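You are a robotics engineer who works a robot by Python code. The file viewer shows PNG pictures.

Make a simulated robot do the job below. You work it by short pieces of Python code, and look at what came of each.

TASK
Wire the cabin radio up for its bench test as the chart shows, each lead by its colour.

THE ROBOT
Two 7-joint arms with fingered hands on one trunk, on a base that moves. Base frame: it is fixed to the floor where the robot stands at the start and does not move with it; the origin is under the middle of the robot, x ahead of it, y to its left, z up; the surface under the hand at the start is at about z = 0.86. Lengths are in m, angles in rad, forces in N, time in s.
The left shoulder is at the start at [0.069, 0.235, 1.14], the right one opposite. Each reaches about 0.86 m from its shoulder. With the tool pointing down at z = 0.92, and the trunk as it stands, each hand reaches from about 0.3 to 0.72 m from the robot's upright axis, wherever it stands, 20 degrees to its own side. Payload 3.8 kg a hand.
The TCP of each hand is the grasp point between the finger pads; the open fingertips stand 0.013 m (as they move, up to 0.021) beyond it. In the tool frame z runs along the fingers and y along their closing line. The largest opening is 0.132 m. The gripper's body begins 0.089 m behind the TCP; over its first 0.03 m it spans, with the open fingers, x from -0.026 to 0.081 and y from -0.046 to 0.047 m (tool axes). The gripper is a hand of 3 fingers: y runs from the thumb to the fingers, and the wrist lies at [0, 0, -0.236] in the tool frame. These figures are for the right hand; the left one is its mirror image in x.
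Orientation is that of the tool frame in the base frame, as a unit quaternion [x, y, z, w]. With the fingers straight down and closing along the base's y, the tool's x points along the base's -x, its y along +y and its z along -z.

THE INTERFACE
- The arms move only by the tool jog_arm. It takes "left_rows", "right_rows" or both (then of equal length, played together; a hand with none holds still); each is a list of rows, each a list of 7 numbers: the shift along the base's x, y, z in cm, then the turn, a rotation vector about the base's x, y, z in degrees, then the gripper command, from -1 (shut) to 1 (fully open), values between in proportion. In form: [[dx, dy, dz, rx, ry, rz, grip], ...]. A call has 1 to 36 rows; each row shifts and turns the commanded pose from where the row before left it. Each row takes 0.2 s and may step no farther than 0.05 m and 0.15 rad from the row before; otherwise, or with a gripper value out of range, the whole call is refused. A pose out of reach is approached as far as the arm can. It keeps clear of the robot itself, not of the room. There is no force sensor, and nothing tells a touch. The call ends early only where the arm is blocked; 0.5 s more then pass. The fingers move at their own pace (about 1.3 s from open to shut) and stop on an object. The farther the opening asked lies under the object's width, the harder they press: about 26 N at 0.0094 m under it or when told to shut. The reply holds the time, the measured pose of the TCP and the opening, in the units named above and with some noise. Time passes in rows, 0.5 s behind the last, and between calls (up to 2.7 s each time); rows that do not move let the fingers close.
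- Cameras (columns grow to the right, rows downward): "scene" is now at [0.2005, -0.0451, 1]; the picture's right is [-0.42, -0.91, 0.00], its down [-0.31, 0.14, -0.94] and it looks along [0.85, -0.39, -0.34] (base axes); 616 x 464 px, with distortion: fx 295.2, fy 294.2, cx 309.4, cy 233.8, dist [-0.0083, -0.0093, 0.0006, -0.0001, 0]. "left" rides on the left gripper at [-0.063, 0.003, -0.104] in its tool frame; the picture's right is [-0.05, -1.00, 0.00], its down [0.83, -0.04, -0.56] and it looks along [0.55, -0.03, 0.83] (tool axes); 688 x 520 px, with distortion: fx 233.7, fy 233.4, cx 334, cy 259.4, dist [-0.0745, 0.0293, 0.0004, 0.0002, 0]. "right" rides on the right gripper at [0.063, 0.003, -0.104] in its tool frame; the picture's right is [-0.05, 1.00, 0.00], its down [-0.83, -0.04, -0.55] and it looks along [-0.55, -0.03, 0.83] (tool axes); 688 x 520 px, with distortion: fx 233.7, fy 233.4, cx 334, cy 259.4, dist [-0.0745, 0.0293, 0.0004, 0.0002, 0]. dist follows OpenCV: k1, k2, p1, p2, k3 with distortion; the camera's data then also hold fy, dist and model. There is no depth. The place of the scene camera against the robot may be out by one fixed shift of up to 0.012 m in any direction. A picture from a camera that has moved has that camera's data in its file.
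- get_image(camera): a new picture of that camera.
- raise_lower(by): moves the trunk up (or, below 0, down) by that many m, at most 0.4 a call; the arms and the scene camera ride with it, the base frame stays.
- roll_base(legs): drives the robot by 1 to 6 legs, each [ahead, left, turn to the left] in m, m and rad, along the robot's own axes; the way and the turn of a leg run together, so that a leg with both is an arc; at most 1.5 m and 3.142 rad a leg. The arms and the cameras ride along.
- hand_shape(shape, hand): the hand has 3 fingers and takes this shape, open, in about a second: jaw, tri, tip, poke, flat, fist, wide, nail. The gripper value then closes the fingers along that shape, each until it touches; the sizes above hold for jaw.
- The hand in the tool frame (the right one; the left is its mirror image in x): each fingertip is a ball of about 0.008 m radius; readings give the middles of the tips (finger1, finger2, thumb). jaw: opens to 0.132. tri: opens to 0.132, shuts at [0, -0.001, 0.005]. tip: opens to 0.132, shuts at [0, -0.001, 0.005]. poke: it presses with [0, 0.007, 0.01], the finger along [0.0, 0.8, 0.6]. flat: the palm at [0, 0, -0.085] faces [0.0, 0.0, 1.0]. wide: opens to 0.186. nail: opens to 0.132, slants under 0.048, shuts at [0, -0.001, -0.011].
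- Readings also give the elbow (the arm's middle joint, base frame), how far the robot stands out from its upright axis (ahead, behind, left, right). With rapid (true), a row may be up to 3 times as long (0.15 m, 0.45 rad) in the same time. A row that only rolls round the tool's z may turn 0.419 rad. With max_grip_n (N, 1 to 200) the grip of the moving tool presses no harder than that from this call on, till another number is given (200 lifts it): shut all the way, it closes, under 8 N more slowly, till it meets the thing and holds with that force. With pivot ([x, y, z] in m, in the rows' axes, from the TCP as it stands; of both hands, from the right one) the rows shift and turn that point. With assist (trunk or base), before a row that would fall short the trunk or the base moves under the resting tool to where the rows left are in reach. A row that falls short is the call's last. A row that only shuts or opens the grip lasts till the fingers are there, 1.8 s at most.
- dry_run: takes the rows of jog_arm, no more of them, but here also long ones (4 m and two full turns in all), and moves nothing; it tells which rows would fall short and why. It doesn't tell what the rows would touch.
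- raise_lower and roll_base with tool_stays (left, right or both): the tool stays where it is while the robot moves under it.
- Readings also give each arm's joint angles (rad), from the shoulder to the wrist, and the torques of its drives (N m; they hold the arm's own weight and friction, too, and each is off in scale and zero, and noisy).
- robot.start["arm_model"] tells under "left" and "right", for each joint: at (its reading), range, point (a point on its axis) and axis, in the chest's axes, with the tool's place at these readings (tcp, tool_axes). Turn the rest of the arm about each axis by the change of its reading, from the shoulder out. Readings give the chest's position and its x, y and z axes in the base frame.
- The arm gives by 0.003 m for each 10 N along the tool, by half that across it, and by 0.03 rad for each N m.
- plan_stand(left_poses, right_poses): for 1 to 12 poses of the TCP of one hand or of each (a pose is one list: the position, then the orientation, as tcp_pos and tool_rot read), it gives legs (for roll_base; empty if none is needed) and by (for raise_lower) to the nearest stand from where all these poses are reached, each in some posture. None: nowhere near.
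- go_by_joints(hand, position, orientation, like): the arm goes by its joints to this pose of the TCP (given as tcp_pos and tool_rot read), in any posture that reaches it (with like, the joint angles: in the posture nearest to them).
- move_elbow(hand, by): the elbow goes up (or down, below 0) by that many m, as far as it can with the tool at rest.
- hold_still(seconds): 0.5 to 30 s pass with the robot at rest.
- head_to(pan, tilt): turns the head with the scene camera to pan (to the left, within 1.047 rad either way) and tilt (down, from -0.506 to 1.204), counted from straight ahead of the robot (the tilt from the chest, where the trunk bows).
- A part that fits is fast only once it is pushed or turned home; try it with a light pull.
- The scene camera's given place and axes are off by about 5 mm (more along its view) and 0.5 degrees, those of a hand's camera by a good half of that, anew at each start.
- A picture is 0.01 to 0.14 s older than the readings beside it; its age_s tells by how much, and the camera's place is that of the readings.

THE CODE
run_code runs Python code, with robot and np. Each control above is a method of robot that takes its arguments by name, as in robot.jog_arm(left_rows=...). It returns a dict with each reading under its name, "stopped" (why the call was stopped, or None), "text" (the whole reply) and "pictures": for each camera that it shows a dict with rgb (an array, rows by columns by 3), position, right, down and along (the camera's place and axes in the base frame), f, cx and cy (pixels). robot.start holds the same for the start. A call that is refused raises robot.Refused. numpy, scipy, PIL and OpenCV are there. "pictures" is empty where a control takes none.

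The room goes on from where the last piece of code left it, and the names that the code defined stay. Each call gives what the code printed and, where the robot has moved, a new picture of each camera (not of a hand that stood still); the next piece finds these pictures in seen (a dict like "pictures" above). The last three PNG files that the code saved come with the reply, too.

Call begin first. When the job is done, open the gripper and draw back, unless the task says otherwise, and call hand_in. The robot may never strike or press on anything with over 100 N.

Request:
begin()

```text
The code runs in /workdir/runs/start0.
t: 0.0
left_tcp_pos: [0.5067, 0.0329, 0.9878]
left_tool_rot: [-0.001, 1.0, -0.001, -0.001]
left_width: 0.1318
left_shape: jaw
left_fingertips: [[-0.0118, 0.0736, 0.0046], [0.0121, 0.0738, 0.0053], [-0.0001, -0.075, 0.0039]]
left_joint angles: [1.957, 0.73, -1.213, 1.529, -1.44, 1.684, -0.332]
left_joint torques: [21.1, 5.92, 7.49, -0.81, 0.18, 0.18, -0.01]
left_elbow: [0.3829, 0.3027, 1.1855]
right_tcp_pos: [0.3524, -0.2654, 1.2276]
right_tool_rot: [0.001, 1.0, 0.0, 0.001]
right_width: 0.132
right_shape: jaw
right_fingertips: [[0.0108, 0.0735, 0.004], [-0.0113, 0.0748, 0.0049], [0.0, -0.0746, 0.0038]]
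right_joint angles: [0.202, 2.461, 0.721, 1.67, -0.635, 1.798, 2.255]
right_joint torques: [6.0, 5.67, 3.66, -3.89, 0.05, 0.01, 0.0]
right_elbow: [0.1194, -0.4329, 1.3752]
trunk travel left (down, up): [-0.425, 0.057]
robot x, y, heading: [0.0032, 0.0023, -0.001]
stands out: [0.593, 0.28, 0.365, 0.51]
chest position: [0.0232, -0.0005, 1.1285]
chest axes: [[0.9395, 0.0, -0.3425], [0.0, 1.0, 0.0], [0.3425, 0.0, 0.9395]]
head pan, tilt: [-0.431, 0.353]
at 0 s; pictures: scene, right, left
```

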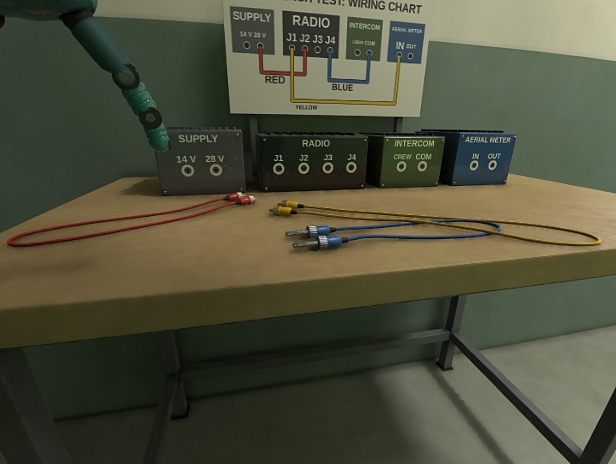

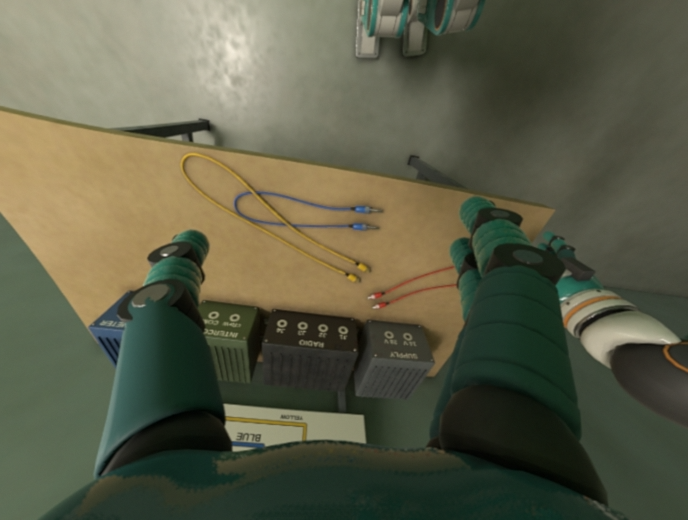

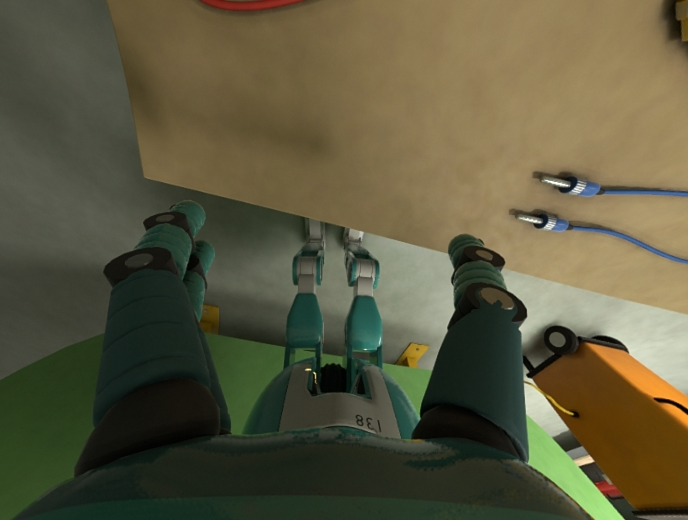

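```python
import numpy as np, cv2
from PIL import Image
S=robot.start
print(S.keys())
for k,p in S['pictures'].items():
    print(k,{a:(b if a!='rgb' else b.shape) for a,b in p.items()})
def save(p,name,box=None,s=3):
    im=p['rgb'] if isinstance(p,dict) else p
    if box is not None:
        x0,y0,x1,y1=box; im=im[y0:y1,x0:x1]
    im=cv2.resize(np.ascontiguousarray(im),None,fx=s,fy=s,interpolation=cv2.INTER_CUBIC)
    Image.fromarray(im).save(name)
save(S['pictures']['scene'],'a.png',(140,0,530,270),3)
save(S['pictures']['right'],'b.png',(150,130,480,420),4)
print(S['arm_model'])
```

```text
dict_keys(['stopped', 'text', 't', 'left_tcp_pos', 'left_tool_rot', 'left_width', 'left_shape', 'left_fingertips', 'left_joint angles', 'left_joint torques', 'left_elbow', 'right_tcp_pos', 'right_tool_rot', 'right_width', 'right_shape', 'right_fingertips', 'right_joint angles', 'right_joint torques', 'right_elbow', 'trunk travel left (down, up)', 'robot x, y, heading', 'stands out', 'chest position', 'chest axes', 'head pan, tilt', 'pictures', 'arm_model'])
scene {'position': array([ 0.2005, -0.0451,  1.    ]), 'right': array([-0.4186, -0.9082,  0.    ]), 'down': array([-0.313 ,  0.1442, -0.9387]), 'along': array([ 0.8525, -0.3929, -0.3446]), 'f': 295.2, 'cx': 309.4, 'cy': 233.8, 'fy': 294.2, 'dist': array([-0.0083, -0.0093,  0.0006, -0.0001,  0.    ]), 'model': 'radial', 'age_s': 0.045, 'rgb': (464, 616, 3)}
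right {'position': array([ 0.2864, -0.2603,  1.3317]), 'right': array([5.140e-02, 9.987e-01, 2.000e-04]), 'down': array([ 0.8298, -0.0428,  0.5565]), 'along': array([ 0.5558, -0.0284, -0.8309]), 'f': 233.7, 'cx': 334.0, 'cy': 259.4, 'fy': 233.4, 'dist': array([-0.0745,  0.0293,  0.0004,  0.0002,  0.    ]), 'model': 'radial', 'age_s': 0.024, 'rgb': (520, 688, 3)}
left {'position': array([0.567 , 0.0354, 1.0923]), 'right': array([ 5.200e-02, -9.986e-01, -4.000e-04]), 'down': array([-0.8313, -0.0435,  0.5541]), 'along': array([-0.5534, -0.0285, -0.8324]), 'f': 233.7, 'cx': 334.0, 'cy': 259.4, 'fy': 233.4, 'dist': array([-0.0745,  0.0293,  0.0004,  0.0002,  0.    ]), 'model': 'radial', 'age_s': 0.027, 'rgb': (520, 688, 3)}
{'left': {'at': [1.95582, 0.7299, -1.2137, 1.52891, -1.44042, 1.68372, -0.33126], 'range': [[-1.15192, 2.96706], [-0.40143, 2.56563], [-2.56563, 2.56563], [0.03491, 2.51327], [-2.86234, 2.86234], [-2.00713, 2.00713], [-3.00197, 3.00197]], 'point': [[0.02, 0.1739, 0.0], [0.0389, 0.2346, 0.0268], [0.1204, 0.2634, 0.0703], [0.3173, 0.3022, 0.1775], [0.3672, 0.2227, 0.2112], [0.421, 0.0326, 0.255], [0.4398, 0.0326, 0.2033]], 'axis': [[0.0, -0.9553, -0.2955], [-0.3756, -0.2739, 0.8854], [-0.8425, -0.2972, -0.4494], [0.4869, -0.0632, -0.8711], [-0.2655, 0.9395, -0.2166], [0.8884, 0.3257, 0.3237], [-0.3423, 0.0, 0.9396]], 'slides': [False, False, False, False, False, False, False], 'tcp': [0.5019, 0.0326, 0.033], 'tool_axes': [[-0.9396, -0.0005, -0.3423], [-0.0005, 1.0, -0.0001], [0.3423, 0.0, -0.9396]]}, 'right': {'at': [0.20333, 2.46161, 0.72152, 1.67045, -0.63443, 1.79699, 2.25531], 'range': [[-1.15192, 2.96706], [-0.40143, 2.56563], [-2.56563, 2.56563], [0.03491, 2.51327], [-2.86234, 2.86234], [-2.00713, 2.00713], [-3.00197, 3.00197]], 'point': [[0.02, -0.1739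, 0.0], [0.0241, -0.2428, 0.0004], [0.0132, -0.3039, 0.0745], [0.0063, -0.4302, 0.2638], [0.0651, -0.3886, 0.3328], [0.1932, -0.2641, 0.428], [0.2121, -0.2641, 0.3763]], 'axis': [[0.0, -0.9553, 0.2955], [-0.9794, -0.0597, -0.1929], [-0.1125, -0.6322, 0.7666], [-0.7728, 0.5406, 0.3325], [0.6327, 0.6151, 0.4704], [-0.5929, 0.7756, -0.2168], [0.3436, 0.0002, -0.9391]], 'slides': [False, False, False, False, False, False, False], 'tcp': [0.2744, -0.2641, 0.206], 'tool_axes': [[-0.9391, 0.0014, -0.3436], [0.0013, 1.0, 0.0007], [0.3436, 0.0002, -0.9391]]}}
at 0 s; pictures: a.png, b.png
```

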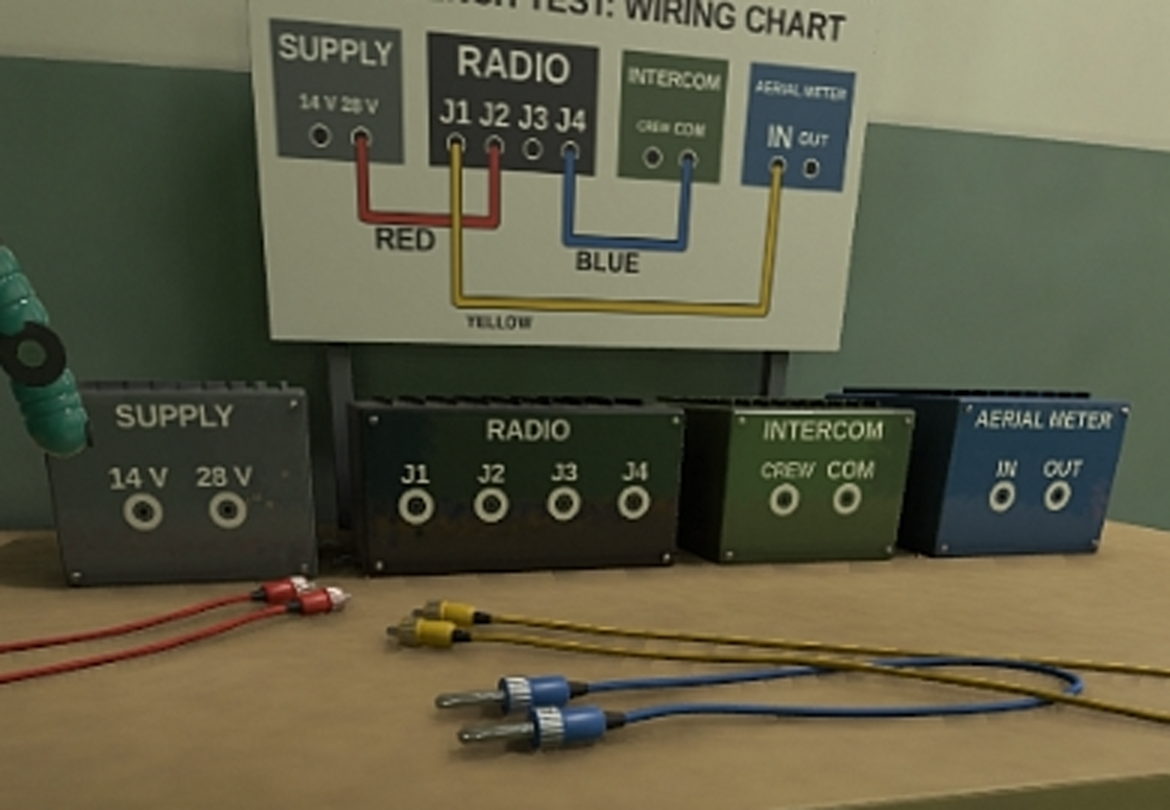

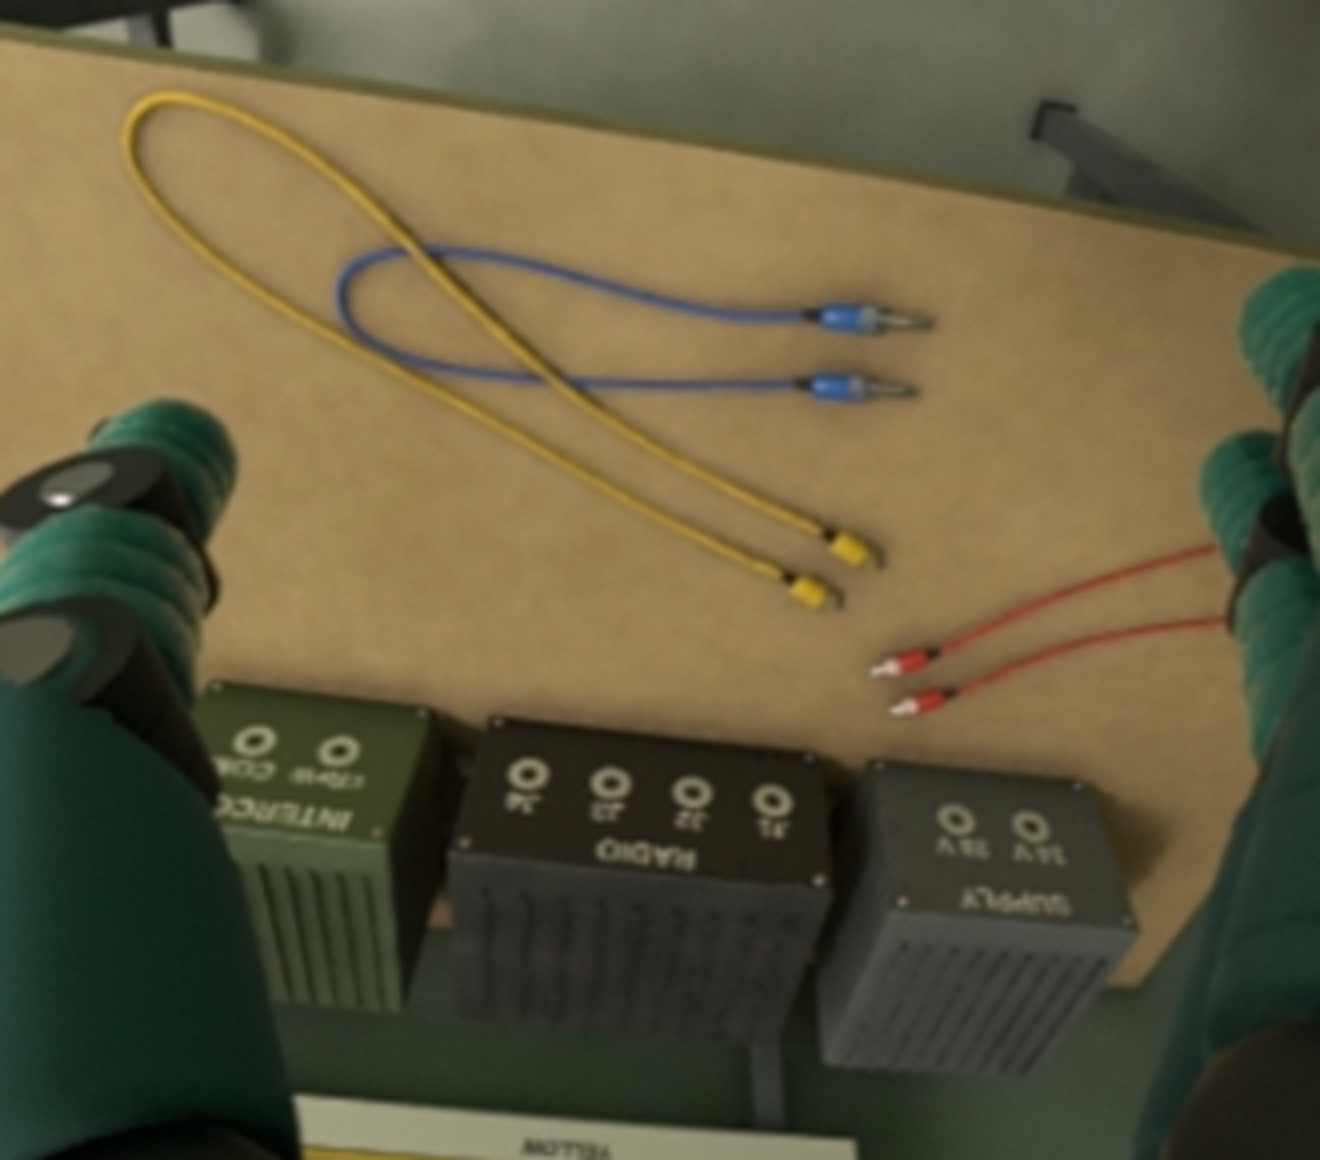

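```python
from scipy.spatial.transform import Rotation as Rot
def Kd(p):
    return np.array([[p['f'],0,p['cx']],[0,p.get('fy',p['f']),p['cy']],[0,0,1]]),np.array(p.get('dist',np.zeros(5)),float)
def Rc(p):
    M=np.array([p['right'],p['down'],p['along']]).T
    u,s,vt=np.linalg.svd(M); return u@vt
def ray(p,uv):
    K,d=Kd(p)
    n=cv2.undistortPointsIter(np.array([[uv]],float),K,d,None,None,(cv2.TERM_CRITERIA_COUNT|cv2.TERM_CRITERIA_EPS,100,1e-9))[0,0]
    v=Rc(p)@np.array([n[0],n[1],1]); return np.array(p['position']),v/np.linalg.norm(v)
def proj(p,X):
    K,d=Kd(p); X=np.atleast_2d(np.array(X,float))
    c=(X-p['position'])@Rc(p)
    return cv2.projectPoints(c,np.zeros(3),np.zeros(3),K,d)[0][:,0].squeeze()
def onz(p,uv,z):
    o,v=ray(p,uv); return o+v*(z-o[2])/v[2]
def tri(obs):
    A=np.zeros((3,3));b=np.zeros(3)
    rs=[ray(p,uv) for p,uv in obs]
    for o,v in rs:
        M=np.eye(3)-np.outer(v,v);A+=M;b+=M@o
    X=np.linalg.solve(A,b)
    return X,[float(np.linalg.norm(np.cross(X-o,v))) for o,v in rs]
np.set_printoptions(precision=4,suppress=True)
P0=S['pictures']
sc=lambda x,y:(140+(x+.5)/3-.5,(y+.5)/3-.5)
rr=lambda x,y:(150+(x+.5)/4-.5,130+(y+.5)/4-.5)
pairs={'14':((143,511),(1030,827)),'28':((227,509),(956,821)),'J1':((416,507),(773,801)),'J2':((490,505),(692,793)),'J3':((563,503),(611,784)),'J4':((633,501),(529,775)),'CREW':((785,498),(339,750)),'COM':((847,497),(254,741)),
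'btip1':((460,735),(932,324)),'btip2':((438,702),(917,392))}
for k,(a,b) in pairs.items():
    print(k,tri([(P0['scene'],sc(*a)),(P0['right'],rr(*b))]))
r=robot.head_to(pan=-0.431,tilt=0.0)
p=robot.get_image(camera='scene')['pictures']['scene']
save(p,'a.png',(140,0,530,330),3)
```

```text
14 (array([ 0.8391, -0.0776,  0.9153]), [0.00525556562163076, 0.005255565621630727])
28 (array([ 0.8302, -0.1304,  0.9146]), [0.005477711614379031, 0.005477711614379023])
J1 (array([ 0.8058, -0.2573,  0.9115]), [0.006100863872963375, 0.0061008638729634496])
J2 (array([ 0.7966, -0.3116,  0.9108]), [0.0070768301915988705, 0.007076830191598776])
J3 (array([ 0.7852, -0.3659,  0.9107]), [0.007262263066011628, 0.007262263066011645])
J4 (array([ 0.7743, -0.4202,  0.9107]), [0.007535262891035157, 0.0075352628910351])
CREW (array([ 0.7469, -0.544 ,  0.91  ]), [0.008288325025724998, 0.008288325025725154])
COM (array([ 0.7377, -0.6002,  0.9092]), [0.008643960006191553, 0.008643960006191363])
btip1 (array([ 0.4808, -0.1619,  0.8728]), [0.007488238415154862, 0.0074882384151548674])
btip2 (array([ 0.5202, -0.1676,  0.8719]), [0.007289136984373751, 0.007289136984373614])
at 1 s; pictures: scene, a.png
```

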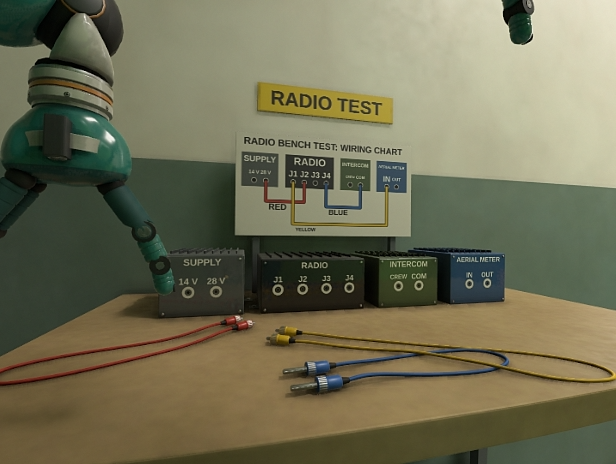

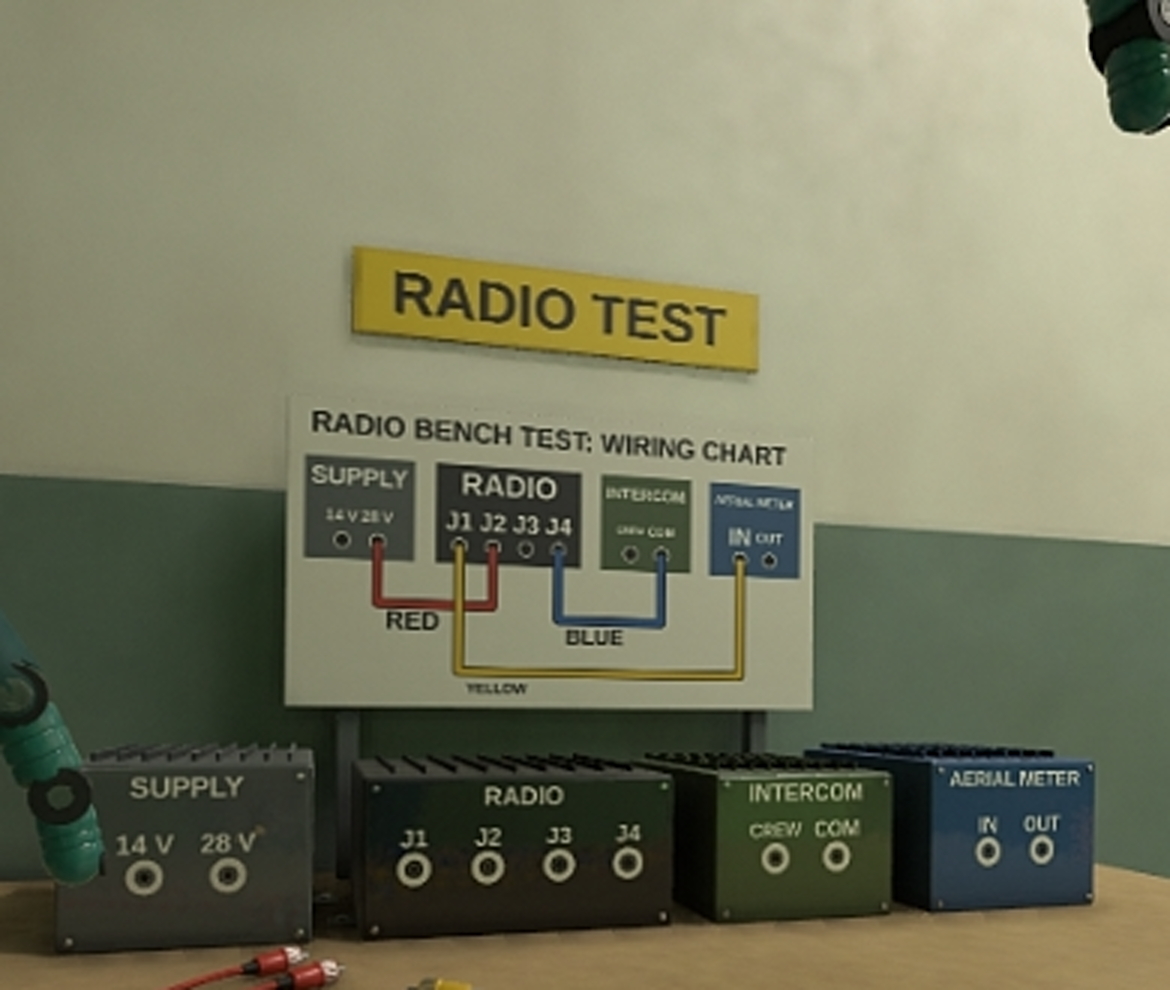

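```python
for uv in [(5,110),(250,155),(555,208),(436,376)]:
    print('edge',onz(P0['right'],uv,0.86))
for n,uv in dict(b1=(845,318),b1t=(932,324),b2=(833,387),b2t=(917,392),y1=(850,549),y1t=(885,563),y2=(808,592),y2t=(845,606),r1=(908,662),r1t=(873,672),r2=(930,701),r2t=(892,712),yloop=(130,120),bloop=(340,295)).items():
    print(n,onz(P0['right'],rr(*uv),0.867))
r=robot.get_image(camera='right')
print(r['text']); print(r.keys())
L=[robot.get_image(camera='right') for i in range(6)]
for r in L: print(r['t'],r['right_tcp_pos'],r['right_tool_rot'],r['pictures']['right']['position'],r['pictures']['right']['along'])
```

```text
edge [ 0.2651 -0.8225  0.86  ]
edge [ 0.3546 -0.4237  0.86  ]
edge [0.4904 0.217  0.86  ]
edge [1.1563 0.084  0.86  ]
b1 [ 0.4731 -0.2133  0.867 ]
b1t [ 0.4786 -0.1673  0.867 ]
b2 [ 0.5128 -0.2195  0.867 ]
b2t [ 0.5181 -0.1732  0.867 ]
y1 [ 0.6228 -0.2086  0.867 ]
y1t [ 0.6346 -0.1867  0.867 ]
y2 [ 0.655  -0.2346  0.867 ]
y2t [ 0.6676 -0.211   0.867 ]
r1 [ 0.7183 -0.1681  0.867 ]
r1t [ 0.7261 -0.1913  0.867 ]
r2 [ 0.7557 -0.1509  0.867 ]
r2t [ 0.7649 -0.1768  0.867 ]
yloop [ 0.3522 -0.5548  0.867 ]
bloop [ 0.4454 -0.4766  0.867 ]
taken
dict_keys(['stopped', 'text', 'taken', 'pictures'])
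Traceback (most recent call last):
  File "code3", line 9, in <module>
    for r in L: print(r['t'],r['right_tcp_pos'],r['right_tool_rot'],r['pictures']['right']['position'],r['pictures']['right']['along'])
                      ~^^^^^
KeyError: 't'
at 1 s; pictures: none, as the robot has not moved
```

```python
for r in L: print(r['taken'],r['pictures']['right']['position'],r['pictures']['right']['along'])
for i in range(4):
    r=robot.hold_still(seconds=0.5); print(r['t'],r['right_tcp_pos'],r['right_tool_rot'],r['robot x, y, heading'],r['left_tcp_pos'])
r=robot.jog_arm(left_rows=[[-1,2,3,0,0,0,1]]*6)
print(r['text']); print(r.keys(), r['pictures'].keys())
```

```text
[ 0.2864 -0.2604  1.3317] [ 0.5557 -0.0283 -0.8309]
 [ 0.2864 -0.2604  1.3317] [ 0.5557 -0.0283 -0.8309]
 [ 0.2864 -0.2604  1.3317] [ 0.5557 -0.0283 -0.8309]
 [ 0.2864 -0.2604  1.3317] [ 0.5557 -0.0283 -0.8309]
 [ 0.2864 -0.2604  1.3317] [ 0.5557 -0.0283 -0.8309]
 [ 0.2864 -0.2604  1.3317] [ 0.5557 -0.0283 -0.8309]
1.7 [0.3524, -0.2654, 1.2276] [0.001, 1.0, 0.0, 0.001] [0.0032, 0.0023, -0.001] [0.5067, 0.0329, 0.9878]
2.2 [0.3524, -0.2654, 1.2276] [0.001, 1.0, 0.0, 0.001] [0.0032, 0.0023, -0.001] [0.5067, 0.0329, 0.9878]
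2.8 [0.3524, -0.2654, 1.2276] [0.001, 1.0, 0.0, 0.001] [0.0032, 0.0023, -0.001] [0.5067, 0.0329, 0.9878]
3.3 [0.3524, -0.2654, 1.2276] [0.001, 1.0, 0.0, 0.001] [0.0032, 0.0023, -0.001] [0.5067, 0.0329, 0.9878]
t: 5.0
left_tcp_pos: [0.4463, 0.1538, 1.1645]
left_tool_rot: [-0.001, 1.0, -0.001, -0.002]
left_width: 0.1318
left_shape: jaw
left_fingertips: [[-0.0118, 0.0736, 0.0046], [0.0121, 0.0738, 0.0053], [-0.0001, -0.075, 0.0039]]
left_joint angles: [2.339, 1.143, -1.309, 1.653, -1.044, 1.859, -0.454]
left_joint torques: [16.98, 2.31, 6.55, -3.57, 0.16, 0.25, 0.06]
left_elbow: [0.3012, 0.3954, 1.3027]
right_tcp_pos: [0.352, -0.2636, 1.2273]
right_tool_rot: [0.001, 1.0, 0.0, 0.0]
right_width: 0.132
right_shape: jaw
right_fingertips: [[0.0108, 0.0735, 0.004], [-0.0113, 0.0748, 0.0049], [0.0, -0.0746, 0.0038]]
right_joint angles: [0.204, 2.461, 0.723, 1.669, -0.635, 1.799, 2.257]
right_joint torques: [6.7, 5.53, 3.89, -4.18, 0.06, 0.06, 0.02]
right_elbow: [0.1203, -0.4287, 1.3726]
left joints allow a turn about the tool's z of: [2.618, -3.665]
trunk travel left (down, up): [-0.425, 0.057]
robot x, y, heading: [0.0032, 0.0023, -0.001]
stands out: [0.534, 0.28, 0.459, 0.511]
chest position: [0.0246, -0.0003, 1.1276]
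chest axes: [[0.9388, 0.0, -0.3444], [0.0, 1.0, 0.0001], [0.3444, -0.0001, 0.9388]]
head pan, tilt: [-0.431, 0.002]
dict_keys(['stopped', 'text', 't', 'left_tcp_pos', 'left_tool_rot', 'left_width', 'left_shape', 'left_fingertips', 'left_joint angles', 'left_joint torques', 'left_elbow', 'right_tcp_pos', 'right_tool_rot', 'right_width', 'right_shape', 'right_fingertips', 'right_joint angles', 'right_joint torques', 'right_elbow', "left joints allow a turn about the tool's z of", 'trunk travel left (down, up)', 'robot x, y, heading', 'stands out', 'chest position', 'chest axes', 'head pan, tilt', 'pictures']) dict_keys([])
at 5 s; pictures: scene, left
```

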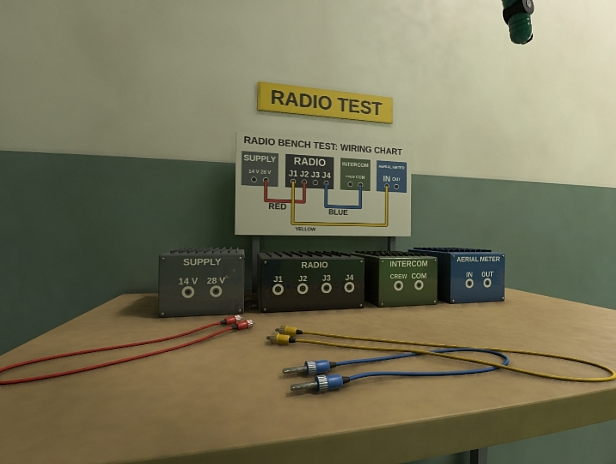

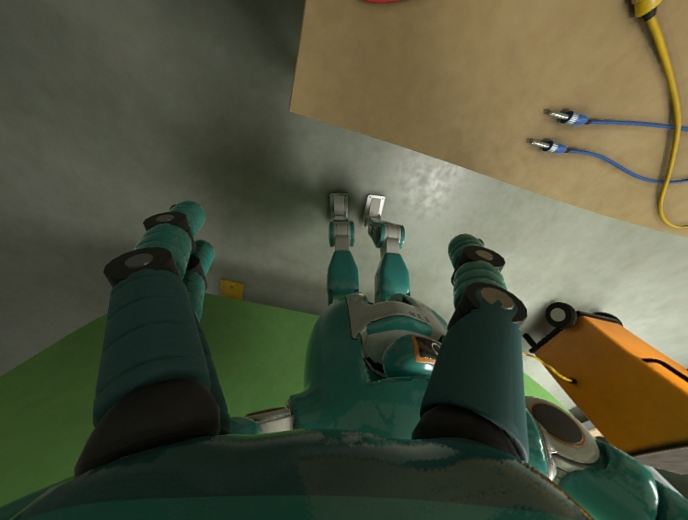

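```python
ST={}
def upd(r):
    global ST
    if 'right_tcp_pos' in r: ST=r
    if r.get('stopped'): print('STOPPED:',r['stopped'])
    return r
def pose(h): return np.array(ST[h+'_tcp_pos']),Rot.from_quat(ST[h+'_tool_rot'])
def pic(c): return robot.get_image(camera=c)['pictures'][c]
r=upd(robot.roll_base(legs=[[0,-0.10,-0.2],[0.09,0,0]]))
print(r['text'])
r=upd(robot.head_to(pan=-0.25,tilt=0.2))
```

```text
t: 7.8
left_tcp_pos: [0.5443, -0.0587, 1.168]
left_tool_rot: [0.102, 0.995, 0.0, 0.0]
left_width: 0.1318
left_shape: jaw
left_fingertips: [[-0.0118, 0.0736, 0.0046], [0.0121, 0.0738, 0.0053], [-0.0001, -0.075, 0.0039]]
left_joint angles: [2.339, 1.143, -1.307, 1.653, -1.044, 1.859, -0.454]
left_joint torques: [16.37, 3.09, 6.28, -3.05, 0.13, 0.04, -0.02]
left_elbow: [0.4505, 0.2061, 1.3033]
right_tcp_pos: [0.3678, -0.4483, 1.2278]
right_tool_rot: [0.102, 0.995, 0.0, 0.001]
right_width: 0.132
right_shape: jaw
right_fingertips: [[0.0108, 0.0735, 0.004], [-0.0113, 0.0748, 0.0049], [0.0, -0.0746, 0.0038]]
right_joint angles: [0.204, 2.461, 0.723, 1.669, -0.635, 1.799, 2.257]
right_joint torques: [6.16, 5.38, 3.67, -3.58, -0.02, -0.1, 0.01]
right_elbow: [0.108, -0.5643, 1.3733]
trunk travel left (down, up): [-0.425, 0.057]
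robot x, y, heading: [0.0775, -0.1166, -0.202]
stands out: [0.533, 0.28, 0.459, 0.511]
chest position: [0.0989, -0.1224, 1.1281]
chest axes: [[0.9199, -0.1898, -0.3431], [0.2021, 0.9794, 0.0], [0.336, -0.0693, 0.9393]]
head pan, tilt: [-0.431, 0.002]
at 9 s; pictures: scene, right, left
```

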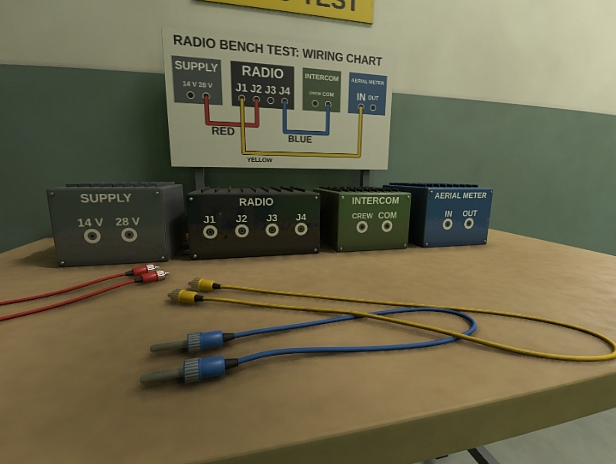

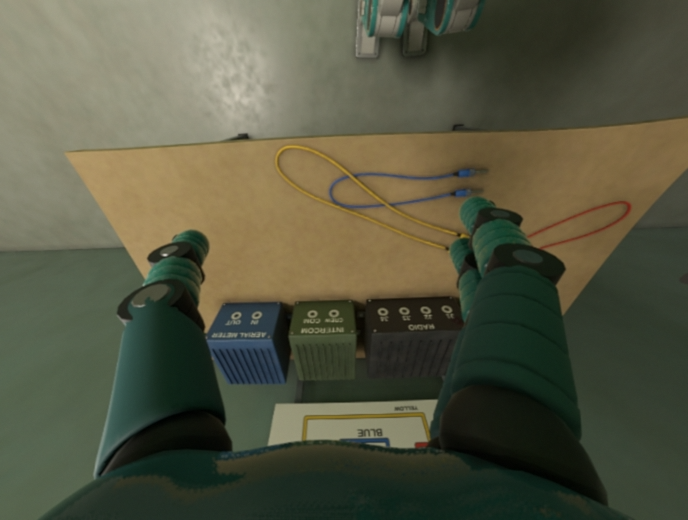

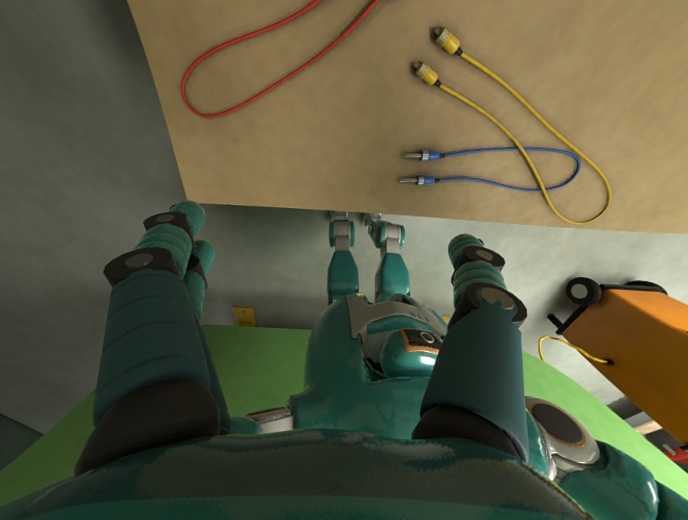

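```python
R0=Rot.from_quat([0,1,0,0])
PSI=-0.2
def RT(yaw,tilt=0,roll=0):
    return Rot.from_euler('z',yaw)*Rot.from_euler('x',roll)*Rot.from_euler('y',-tilt)*R0
CMD={h:list(pose(h)) for h in('left','right')}
GR={'left':1.0,'right':1.0}
def sync(h): CMD[h]=list(pose(h))
def rows_to(p0,Ra,p1,Rb,g,step=0.03,astep=0.12,nmin=1):
    dp=np.array(p1)-p0; rv=(Rb*Ra.inv()).as_rotvec()
    n=int(max(nmin,np.ceil(np.linalg.norm(dp)/step),np.ceil(np.linalg.norm(rv)/astep)))
    return [list(map(float,list(dp/n*100)+list(np.degrees(rv/n))+[g])) for i in range(n)]
def move(h,p=None,R=None,g=None,step=0.03,astep=0.12,nmin=1,quiet=False,**kw):
    p0,Ra=CMD[h]
    p=p0 if p is None else np.array(p,float); R=Ra if R is None else R
    if g is not None: GR[h]=g
    rows=rows_to(p0,Ra,p,R,GR[h],step,astep,nmin)
    ok=True
    for i in range(0,len(rows),36):
        r=upd(robot.jog_arm(**{h+'_rows':rows[i:i+36]},**kw))
        if r['stopped']: ok=False;break
    if ok: CMD[h]=[p,R]
    else: sync(h)
    pm,Rm=pose(h)
    if not quiet: print(h,'at',pm,'err mm',np.round((pm-p)*1000,1),'deg',np.round(np.degrees((Rm*R.inv()).as_rotvec()),2),'w',ST[h+'_width'])
    return ok
def grip(h,g,**kw): 
    move(h,g=g,quiet=True,**kw); print('w',ST[h+'_width'],ST[h+'_fingertips'])
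def dry(h,p,R):
    p0,Ra=CMD[h]
    rows=rows_to(p0,Ra,p,R,GR[h],0.045,0.14)
    return robot.dry_run(**{h+'_rows':rows[:36]})['text']
ims=[]
for sh in ['tri','tip','nail','jaw']:
    upd(robot.hand_shape(shape=sh,hand='right'))
    print(sh)
    for g in [-0.4,-0.75,-1]:
        grip('right',g)
        if g==-0.75: ims.append(pic('right')['rgb'])
    GR['right']=1
save(np.vstack([np.hstack(ims[:2]),np.hstack(ims[2:])]),'a.png',None,1)
```

```text
tri
w 0.0374 [[0.012, 0.0256, 0.0045], [-0.0117, 0.0246, 0.0044], [0.0002, -0.0273, 0.0044]]
w 0.0157 [[0.0118, 0.0136, 0.0035], [-0.0114, 0.0129, 0.0042], [0.0003, -0.012, 0.0026]]
w 0.0 [[0.0124, 0.0029, 0.0031], [-0.0115, 0.0022, 0.0029], [0.0, -0.0015, 0.0018]]
tip
w 0.0406 [[0.0114, 0.0269, 0.0053], [-0.0122, 0.0278, 0.0047], [-0.0001, -0.0286, 0.0034]]
w 0.0176 [[0.0124, 0.0158, 0.0052], [-0.012, 0.0159, 0.0057], [0.0, -0.0155, 0.0031]]
w 0.0 [[0.0121, 0.0031, 0.0025], [-0.0121, 0.0025, 0.0031], [0.0004, -0.0021, 0.0017]]
nail
w 0.0393 [[0.0121, 0.0269, -0.0109], [-0.0125, 0.0273, -0.0112], [0.0002, -0.0307, -0.0122]]
w 0.0172 [[0.0119, 0.0166, -0.0114], [-0.0121, 0.0158, -0.0113], [-0.0003, -0.0168, -0.0118]]
w 0.0 [[0.012, 0.0026, -0.013], [-0.0116, 0.0023, -0.012], [-0.0003, -0.0062, -0.0135]]
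jaw
w 0.0394 [[0.0114, 0.028, 0.004], [-0.0119, 0.028, 0.005], [0.0004, -0.0292, 0.0039]]
w 0.0141 [[0.0119, 0.0151, 0.0056], [-0.0118, 0.0152, 0.005], [0.0001, -0.0157, 0.0039]]
w 0.0002 [[0.0119, 0.0018, 0.0034], [-0.0119, 0.0015, 0.004], [-0.0006, -0.003, 0.0021]]
at 33 s; pictures: scene, right, a.png
```

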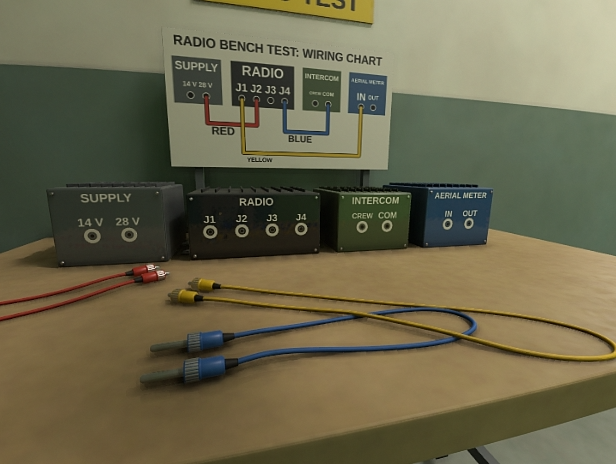

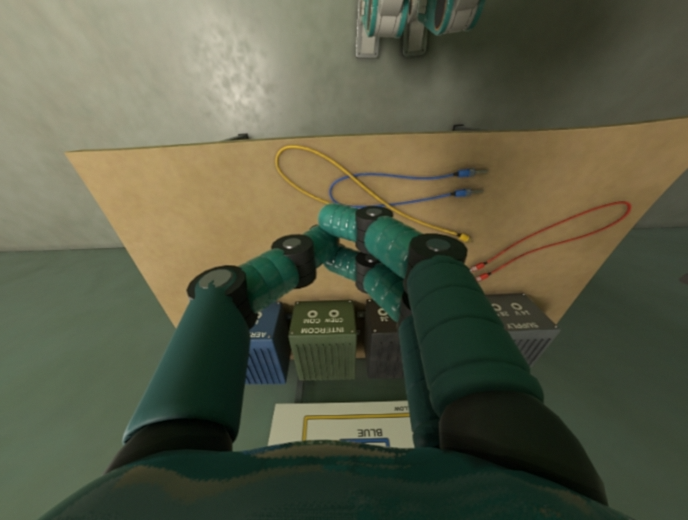

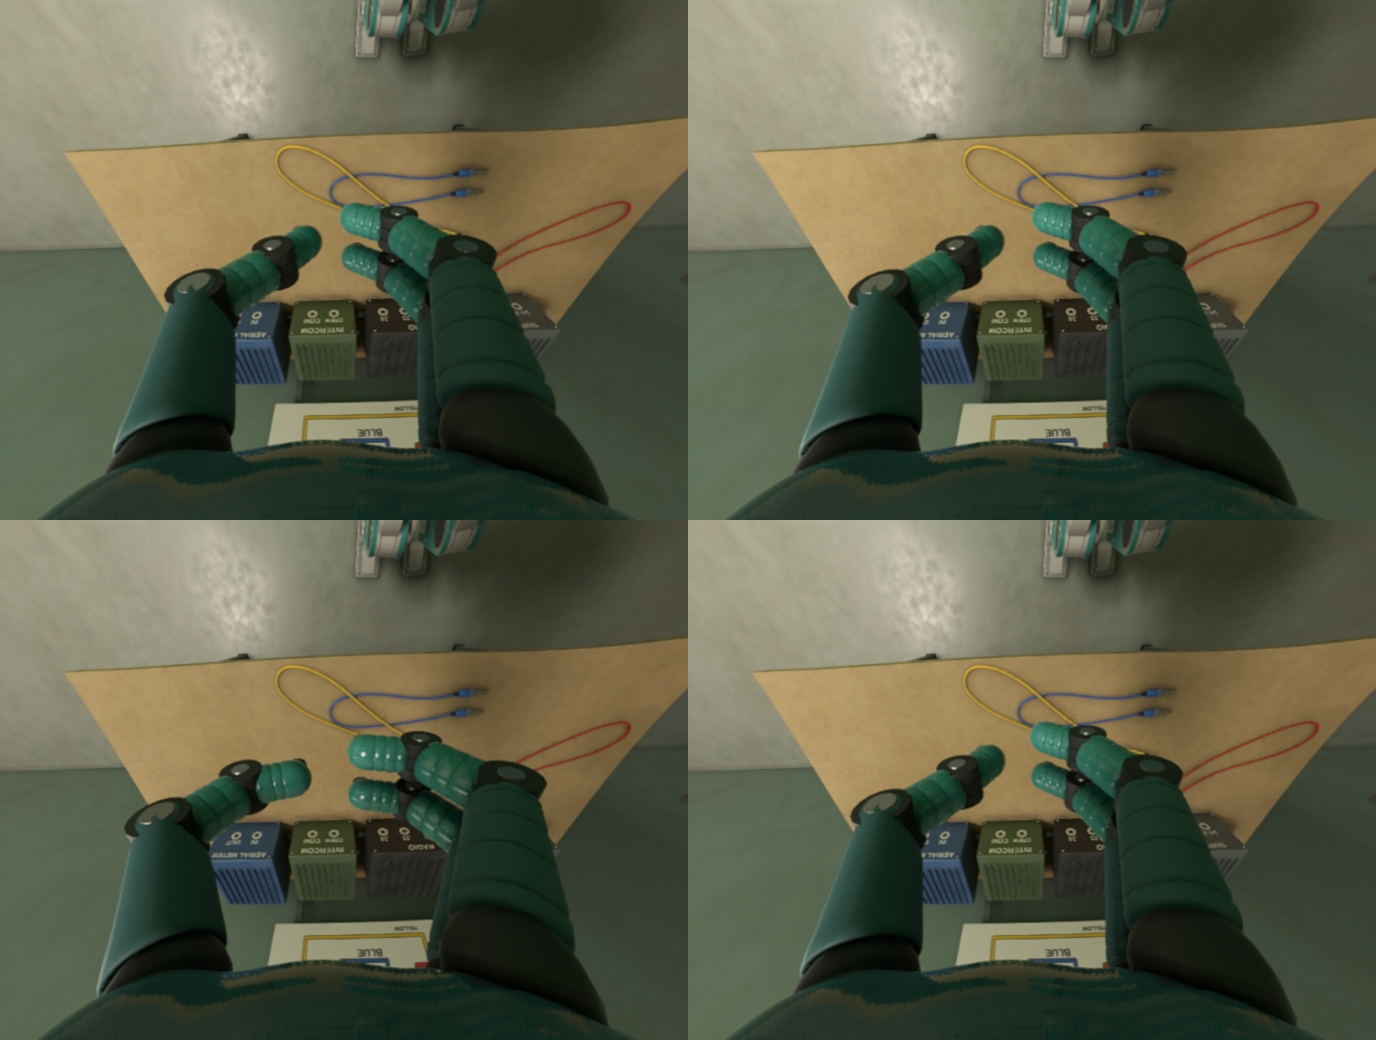

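```python
def B(u,v,z): 
    c,s=np.cos(PSI),np.sin(PSI); return np.array([c*u-s*v,s*u+c*v,z])
def UV(p):
    c,s=np.cos(PSI),np.sin(PSI); return np.array([c*p[0]+s*p[1],-s*p[0]+c*p[1],p[2]])
sync('left');sync('right')
print(UV(pose('left')[0]),UV(pose('right')[0]))
move('left',B(0.5,0.22,1.15),RT(PSI))
grip('right',1)
print(dry('right',B(0.6,-0.1,0.95),RT(PSI)))
move('right',B(0.55,-0.14,1.1),RT(PSI))
V={}
V['a']=pic('right')
move('right',B(0.62,-0.09,0.94),RT(PSI))
V['b']=pic('right')
print(ST['text'])
save(V['b'],'a.png',(200,60,500,400),3)
```

```text
[0.5453 0.0504 1.1658] [ 0.4504 -0.3664  1.227 ]
left at [0.5347 0.1173 1.1499] err mm [ 1.   1.  -0.1] deg [-0.11  0.01 -0.25] w 0.1318
w 0.1311 [[0.0124, 0.0741, 0.005], [-0.0122, 0.0735, 0.0046], [-0.0002, -0.0759, 0.0038]]
right hand would fall short: row 4, 5, 6, 7, 8, 9, 10 (row 4: joint 2 at its end (1 is at the shoulder); short by 0.007 m and 0.0 rad; another posture of the arm reaches the last pose; with assist the robot looks for a place from which the rows are in reach)
right fingertips at the last pose, as now bent (base frame): [[0.571, -0.142, 0.946], [0.594, -0.147, 0.946], [0.553, -0.29, 0.947]]
right at [ 0.4297 -0.3618  1.173 ] err mm [ -81.5 -115.3   73. ] deg [-0.02 -0.23 -0.47] w 0.1312
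right at [ 0.433  -0.3623  1.1644] err mm [-156.8 -150.9  224.4] deg [ 0.44 -0.16 -0.47] w 0.1312
t: 38.4
left_tcp_pos: [0.5357, 0.1157, 1.15]
left_tool_rot: [0.102, 0.995, 0.0, 0.0]
left_width: 0.1318
left_shape: jaw
left_fingertips: [[-0.0118, 0.0736, 0.0046], [0.0121, 0.0738, 0.0053], [-0.0001, -0.075, 0.0039]]
left_joint angles: [2.25, 1.625, -1.288, 1.848, -1.063, 1.932, -0.75]
left_joint torques: [11.47, 0.27, 6.08, -2.94, 0.17, 0.18, 0.04]
left_elbow: [0.3707, 0.3362, 1.2666]
right_tcp_pos: [0.433, -0.3623, 1.1644]
right_tool_rot: [0.104, 0.995, 0.004, 0.001]
right_width: 0.1312
right_shape: jaw
right_fingertips: [[0.0124, 0.0741, 0.005], [-0.0122, 0.0735, 0.0046], [-0.0002, -0.0759, 0.0038]]
right_joint angles: [-0.567, 2.559, 1.569, 1.66, -0.911, 1.775, 2.625]
right_joint torques: [9.51, -0.52, 4.69, -2.87, -0.03, -0.07, 0.0]
right_elbow: [0.226, -0.5662, 1.3221]
right hand out of reach, approached as far as the arm can: row 1 (row 1: joint 2 at its end (1 is at the shoulder); short by 0.018 m and 0.0 rad)
right joints allow a turn about the tool's z of: [0.349, -5.585]
trunk travel left (down, up): [-0.425, 0.057]
robot x, y, heading: [0.0777, -0.1166, -0.202]
stands out: [0.489, 0.28, 0.575, 0.476]
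chest position: [0.1011, -0.122, 1.127]
chest axes: [[0.9191, -0.1896, -0.3453], [0.2021, 0.9794, 0.0], [0.3382, -0.0698, 0.9385]]
head pan, tilt: [-0.251, 0.199]
at 38 s; pictures: scene, right, left, a.png
```

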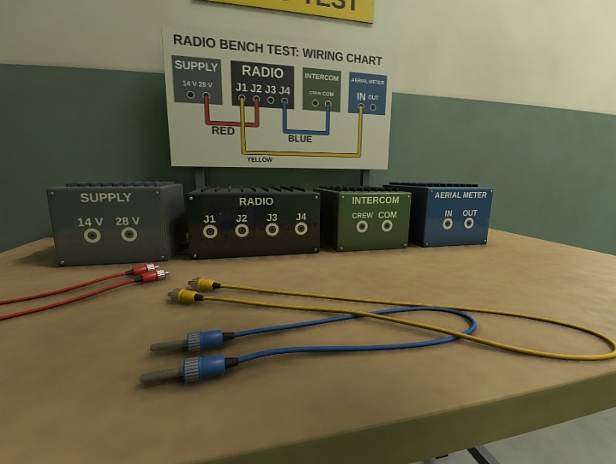

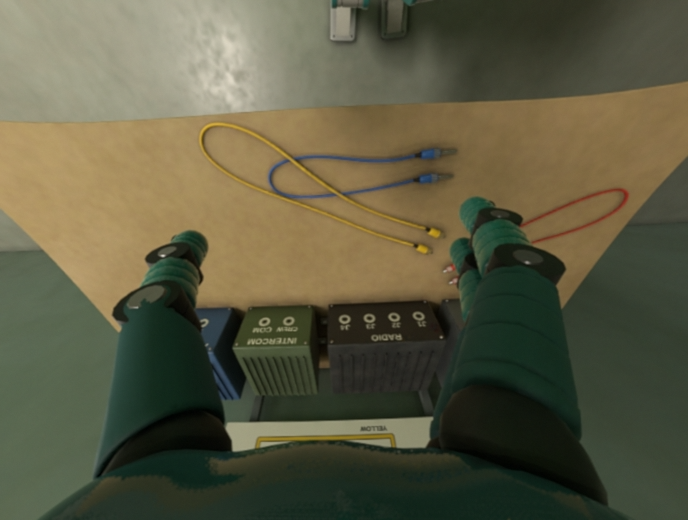

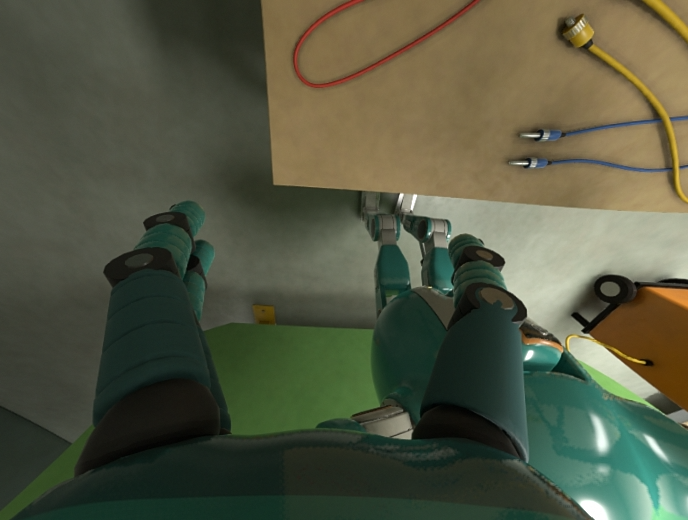

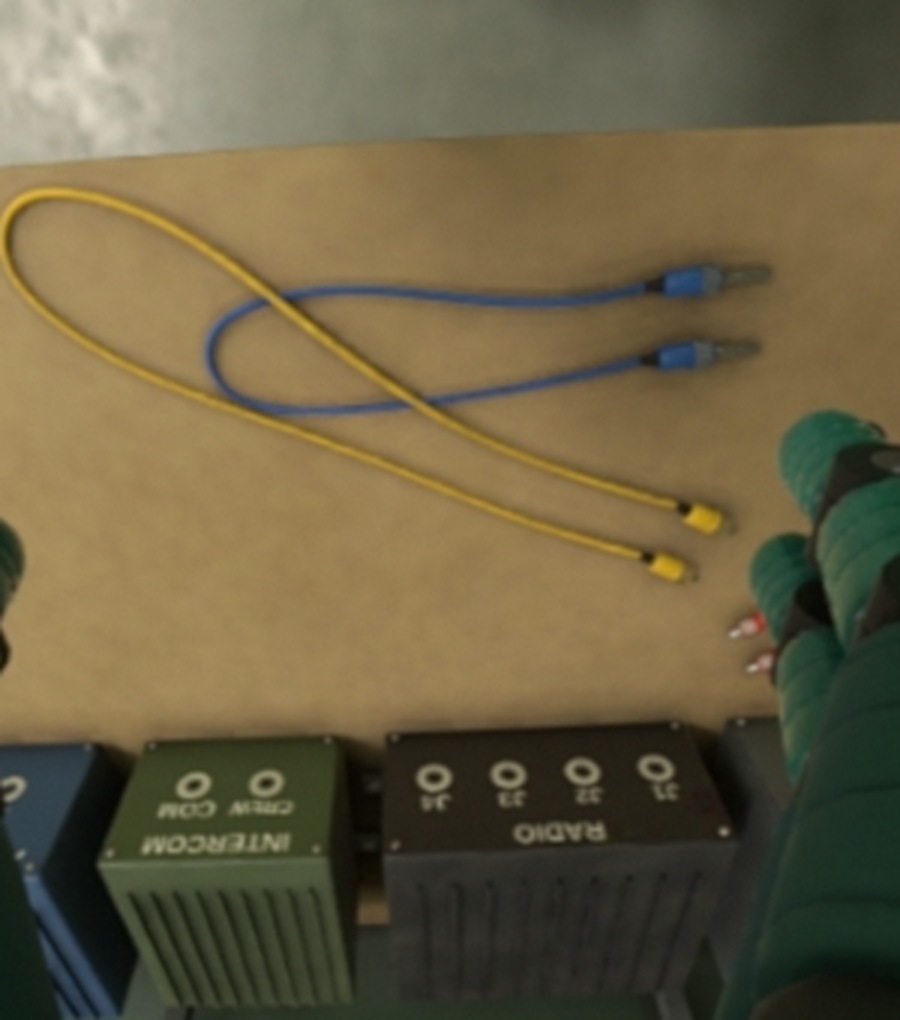

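```python
from scipy.optimize import least_squares
AM=robot.start['arm_model']
def fk(h,q,chest=None):
    m=AM[h]; R=np.eye(3); t=np.zeros(3); pts=[]
    for i in range(7):
        a=np.array(m['axis'][i]);a/=np.linalg.norm(a); p=np.array(m['point'][i])
        pts.append(R@p+t)
        Ri=Rot.from_rotvec(a*(q[i]-m['at'][i])).as_matrix()
        t=R@(p-Ri@p)+t; R=R@Ri
    tcp=R@np.array(m['tcp'])+t; Rt=R@np.array(m['tool_axes']).T
    cp,ca=chest if chest is not None else (np.array(ST['chest position']),np.array(ST['chest axes']).T)
    return cp+ca@tcp,Rot.from_matrix(ca@Rt),[cp+ca@p for p in pts]
for h in('left','right'):
    f=fk(h,ST[h+'_joint angles']); print(f[0],f[1].as_quat(),pose(h)[0],pose(h)[1].as_quat(),f[2][3],ST[h+'_elbow'])
def ik(h,p,R,q0,w=0.003):
    rg=np.array(AM[h]['range']); mid=rg.mean(1); half=(rg[:,1]-rg[:,0])/2
    def res(q):
        a,b,_=fk(h,q); return np.r_[(a-p)*3,(b*R.inv()).as_rotvec(),w*((q-mid)/half)**3*3]
    s=least_squares(res,np.clip(q0,rg[:,0]+.01,rg[:,1]-.01),bounds=(rg[:,0],rg[:,1]))
    a,b,pts=fk(h,s.x)
    return s.x,np.linalg.norm(a-p),np.min(np.minimum(s.x-rg[:,0],rg[:,1]-s.x)),pts[3]
rng=np.random.default_rng(0)
rg=np.array(AM['right']['range'])
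for nm,p,R in [('view',B(0.6,-0.12,1.05),RT(PSI)),('J1',B(0.81,-0.09,0.915),RT(PSI)),('IN',B(0.81,-0.58,0.915),RT(PSI))]:
    print(nm)
    got=[]
    for i in range(14):
        q,e,m,el=ik('right',p,R,rng.uniform(rg[:,0],rg[:,1]))
        if e<0.05 and not any(np.linalg.norm(q-g)<0.3 for g in got):
            got.append(q);print(np.round(q,2),round(e,4),round(m,2),UV(el))
```

```text
[0.5361 0.1163 1.1504] [ 0.1013  0.9949 -0.0001  0.0002] [0.5357 0.1157 1.15  ] [0.102  0.9948 0.     0.    ] [0.3718 0.3364 1.268 ] [0.3707, 0.3362, 1.2666]
[ 0.435  -0.3605  1.1646] [0.104  0.9946 0.0038 0.0018] [ 0.433  -0.3623  1.1644] [0.104  0.9946 0.004  0.001 ] [ 0.226  -0.5615  1.3205] [0.226, -0.5662, 1.3221]
view
[ 2.42  0.74 -1.73  1.45 -0.99  1.44  2.67] 0.0 0.33 [ 0.4426 -0.3732  1.31  ]
[ 2.87 -0.4   2.57  1.43 -2.   -1.54 -1.82] 0.0012 0.0 [ 0.3062 -0.073   1.2842]
[ 2.25  0.75 -1.46  1.45  1.97 -1.59 -0.39] 0.0 0.41 [ 0.4616 -0.3846  1.2685]
J1
[ 2.03 -0.04  1.63  0.19  1.81  1.52  1.84] 0.0425 0.16 [ 0.4707 -0.2187  1.1451]
[ 2.02 -0.04  1.54  0.19 -1.24 -1.53 -1.3 ] 0.0425 0.16 [ 0.4707 -0.2187  1.145 ]
[ 2.01  0.15 -1.43  0.19  1.71 -1.48 -1.11] 0.0425 0.16 [ 0.4709 -0.2192  1.145 ]
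[ 2.03  0.15 -1.55  0.19 -1.31  1.47  2.03] 0.0425 0.16 [ 0.4708 -0.2192  1.1452]
IN
[ 1.82  0.85 -1.5   0.19 -1.34  1.48  1.3 ] 0.0428 0.16 [ 0.4705 -0.4507  1.1431]
[1.83 0.66 1.63 0.19 1.82 1.53 1.11] 0.0428 0.16 [ 0.4707 -0.4502  1.143 ]
[ 1.81  0.85 -1.43  0.19  1.73 -1.49 -1.84] 0.0428 0.16 [ 0.4705 -0.4507  1.143 ]
at 38 s; pictures: none, as the robot has not moved
```

```python
def move(h,p=None,R=None,g=None,step=0.03,astep=0.12,nmin=1,quiet=False,**kw):
    p0,Ra=CMD[h]
    p=p0 if p is None else np.array(p,float); R=Ra if R is None else R
    if g is not None: GR[h]=g
    rows=rows_to(p0,Ra,p,R,GR[h],step,astep,nmin)
    ok=True
    for i in range(0,len(rows),36):
        r=upd(robot.jog_arm(**{h+'_rows':rows[i:i+36]},**kw))
        if r['stopped'] or 'out of reach' in r['text'] or 'short' in r['text'] or 'blocked' in r['text']:
            ok=False;break
    if ok: CMD[h]=[p,R]
    else:
        sync(h); print([l for l in r['text'].split('\n') if 'hand' in l or 'block' in l or 'short' in l])
    pm,Rm=pose(h)
    if not quiet or not ok: print(h,'UV',UV(pm),'err mm',np.round(UV(pm-p)*1000,1),'deg',np.round(np.degrees(UV((Rm*R.inv()).as_rotvec())),2),'w',ST[h+'_width'])
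    if not ok: raise RuntimeError('move failed')
    return ok
def gbj(h,p,R,like=None):
    kw={} if like is None else {'like':[float(x) for x in like]}
    r=upd(robot.go_by_joints(hand=h,position=[float(x) for x in p],orientation=[float(x) for x in R.as_quat()],**kw))
    sync(h); print(h,UV(pose(h)[0]),ST[h+'_joint angles'])
sync('right')
gbj('right',B(0.55,-0.25,1.12),RT(PSI),[2.25,0.75,-1.46,1.45,1.97,-1.59,-0.39])
print(ST['text'])
```

```text
Traceback (most recent call last):
  File "code9", line 24, in <module>
    gbj('right',B(0.55,-0.25,1.12),RT(PSI),[2.25,0.75,-1.46,1.45,1.97,-1.59,-0.39])
    ~~~^^^^^^^^^^^^^^^^^^^^^^^^^^^^^^^^^^^^^^^^^^^^^^^^^^^^^^^^^^^^^^^^^^^^^^^^^^^^
  File "code9", line 21, in gbj
    r=upd(robot.go_by_joints(hand=h,position=[float(x) for x in p],orientation=[float(x) for x in R.as_quat()],**kw))
          ~~~~~~~~~~~~~~~~~~^^^^^^^^^^^^^^^^^^^^^^^^^^^^^^^^^^^^^^^^^^^^^^^^^^^^^^^^^^^^^^^^^^^^^^^^^^^^^^^^^^^^^^^^
Refused: it found no way there; nothing moved
at 38 s; pictures: scene
```

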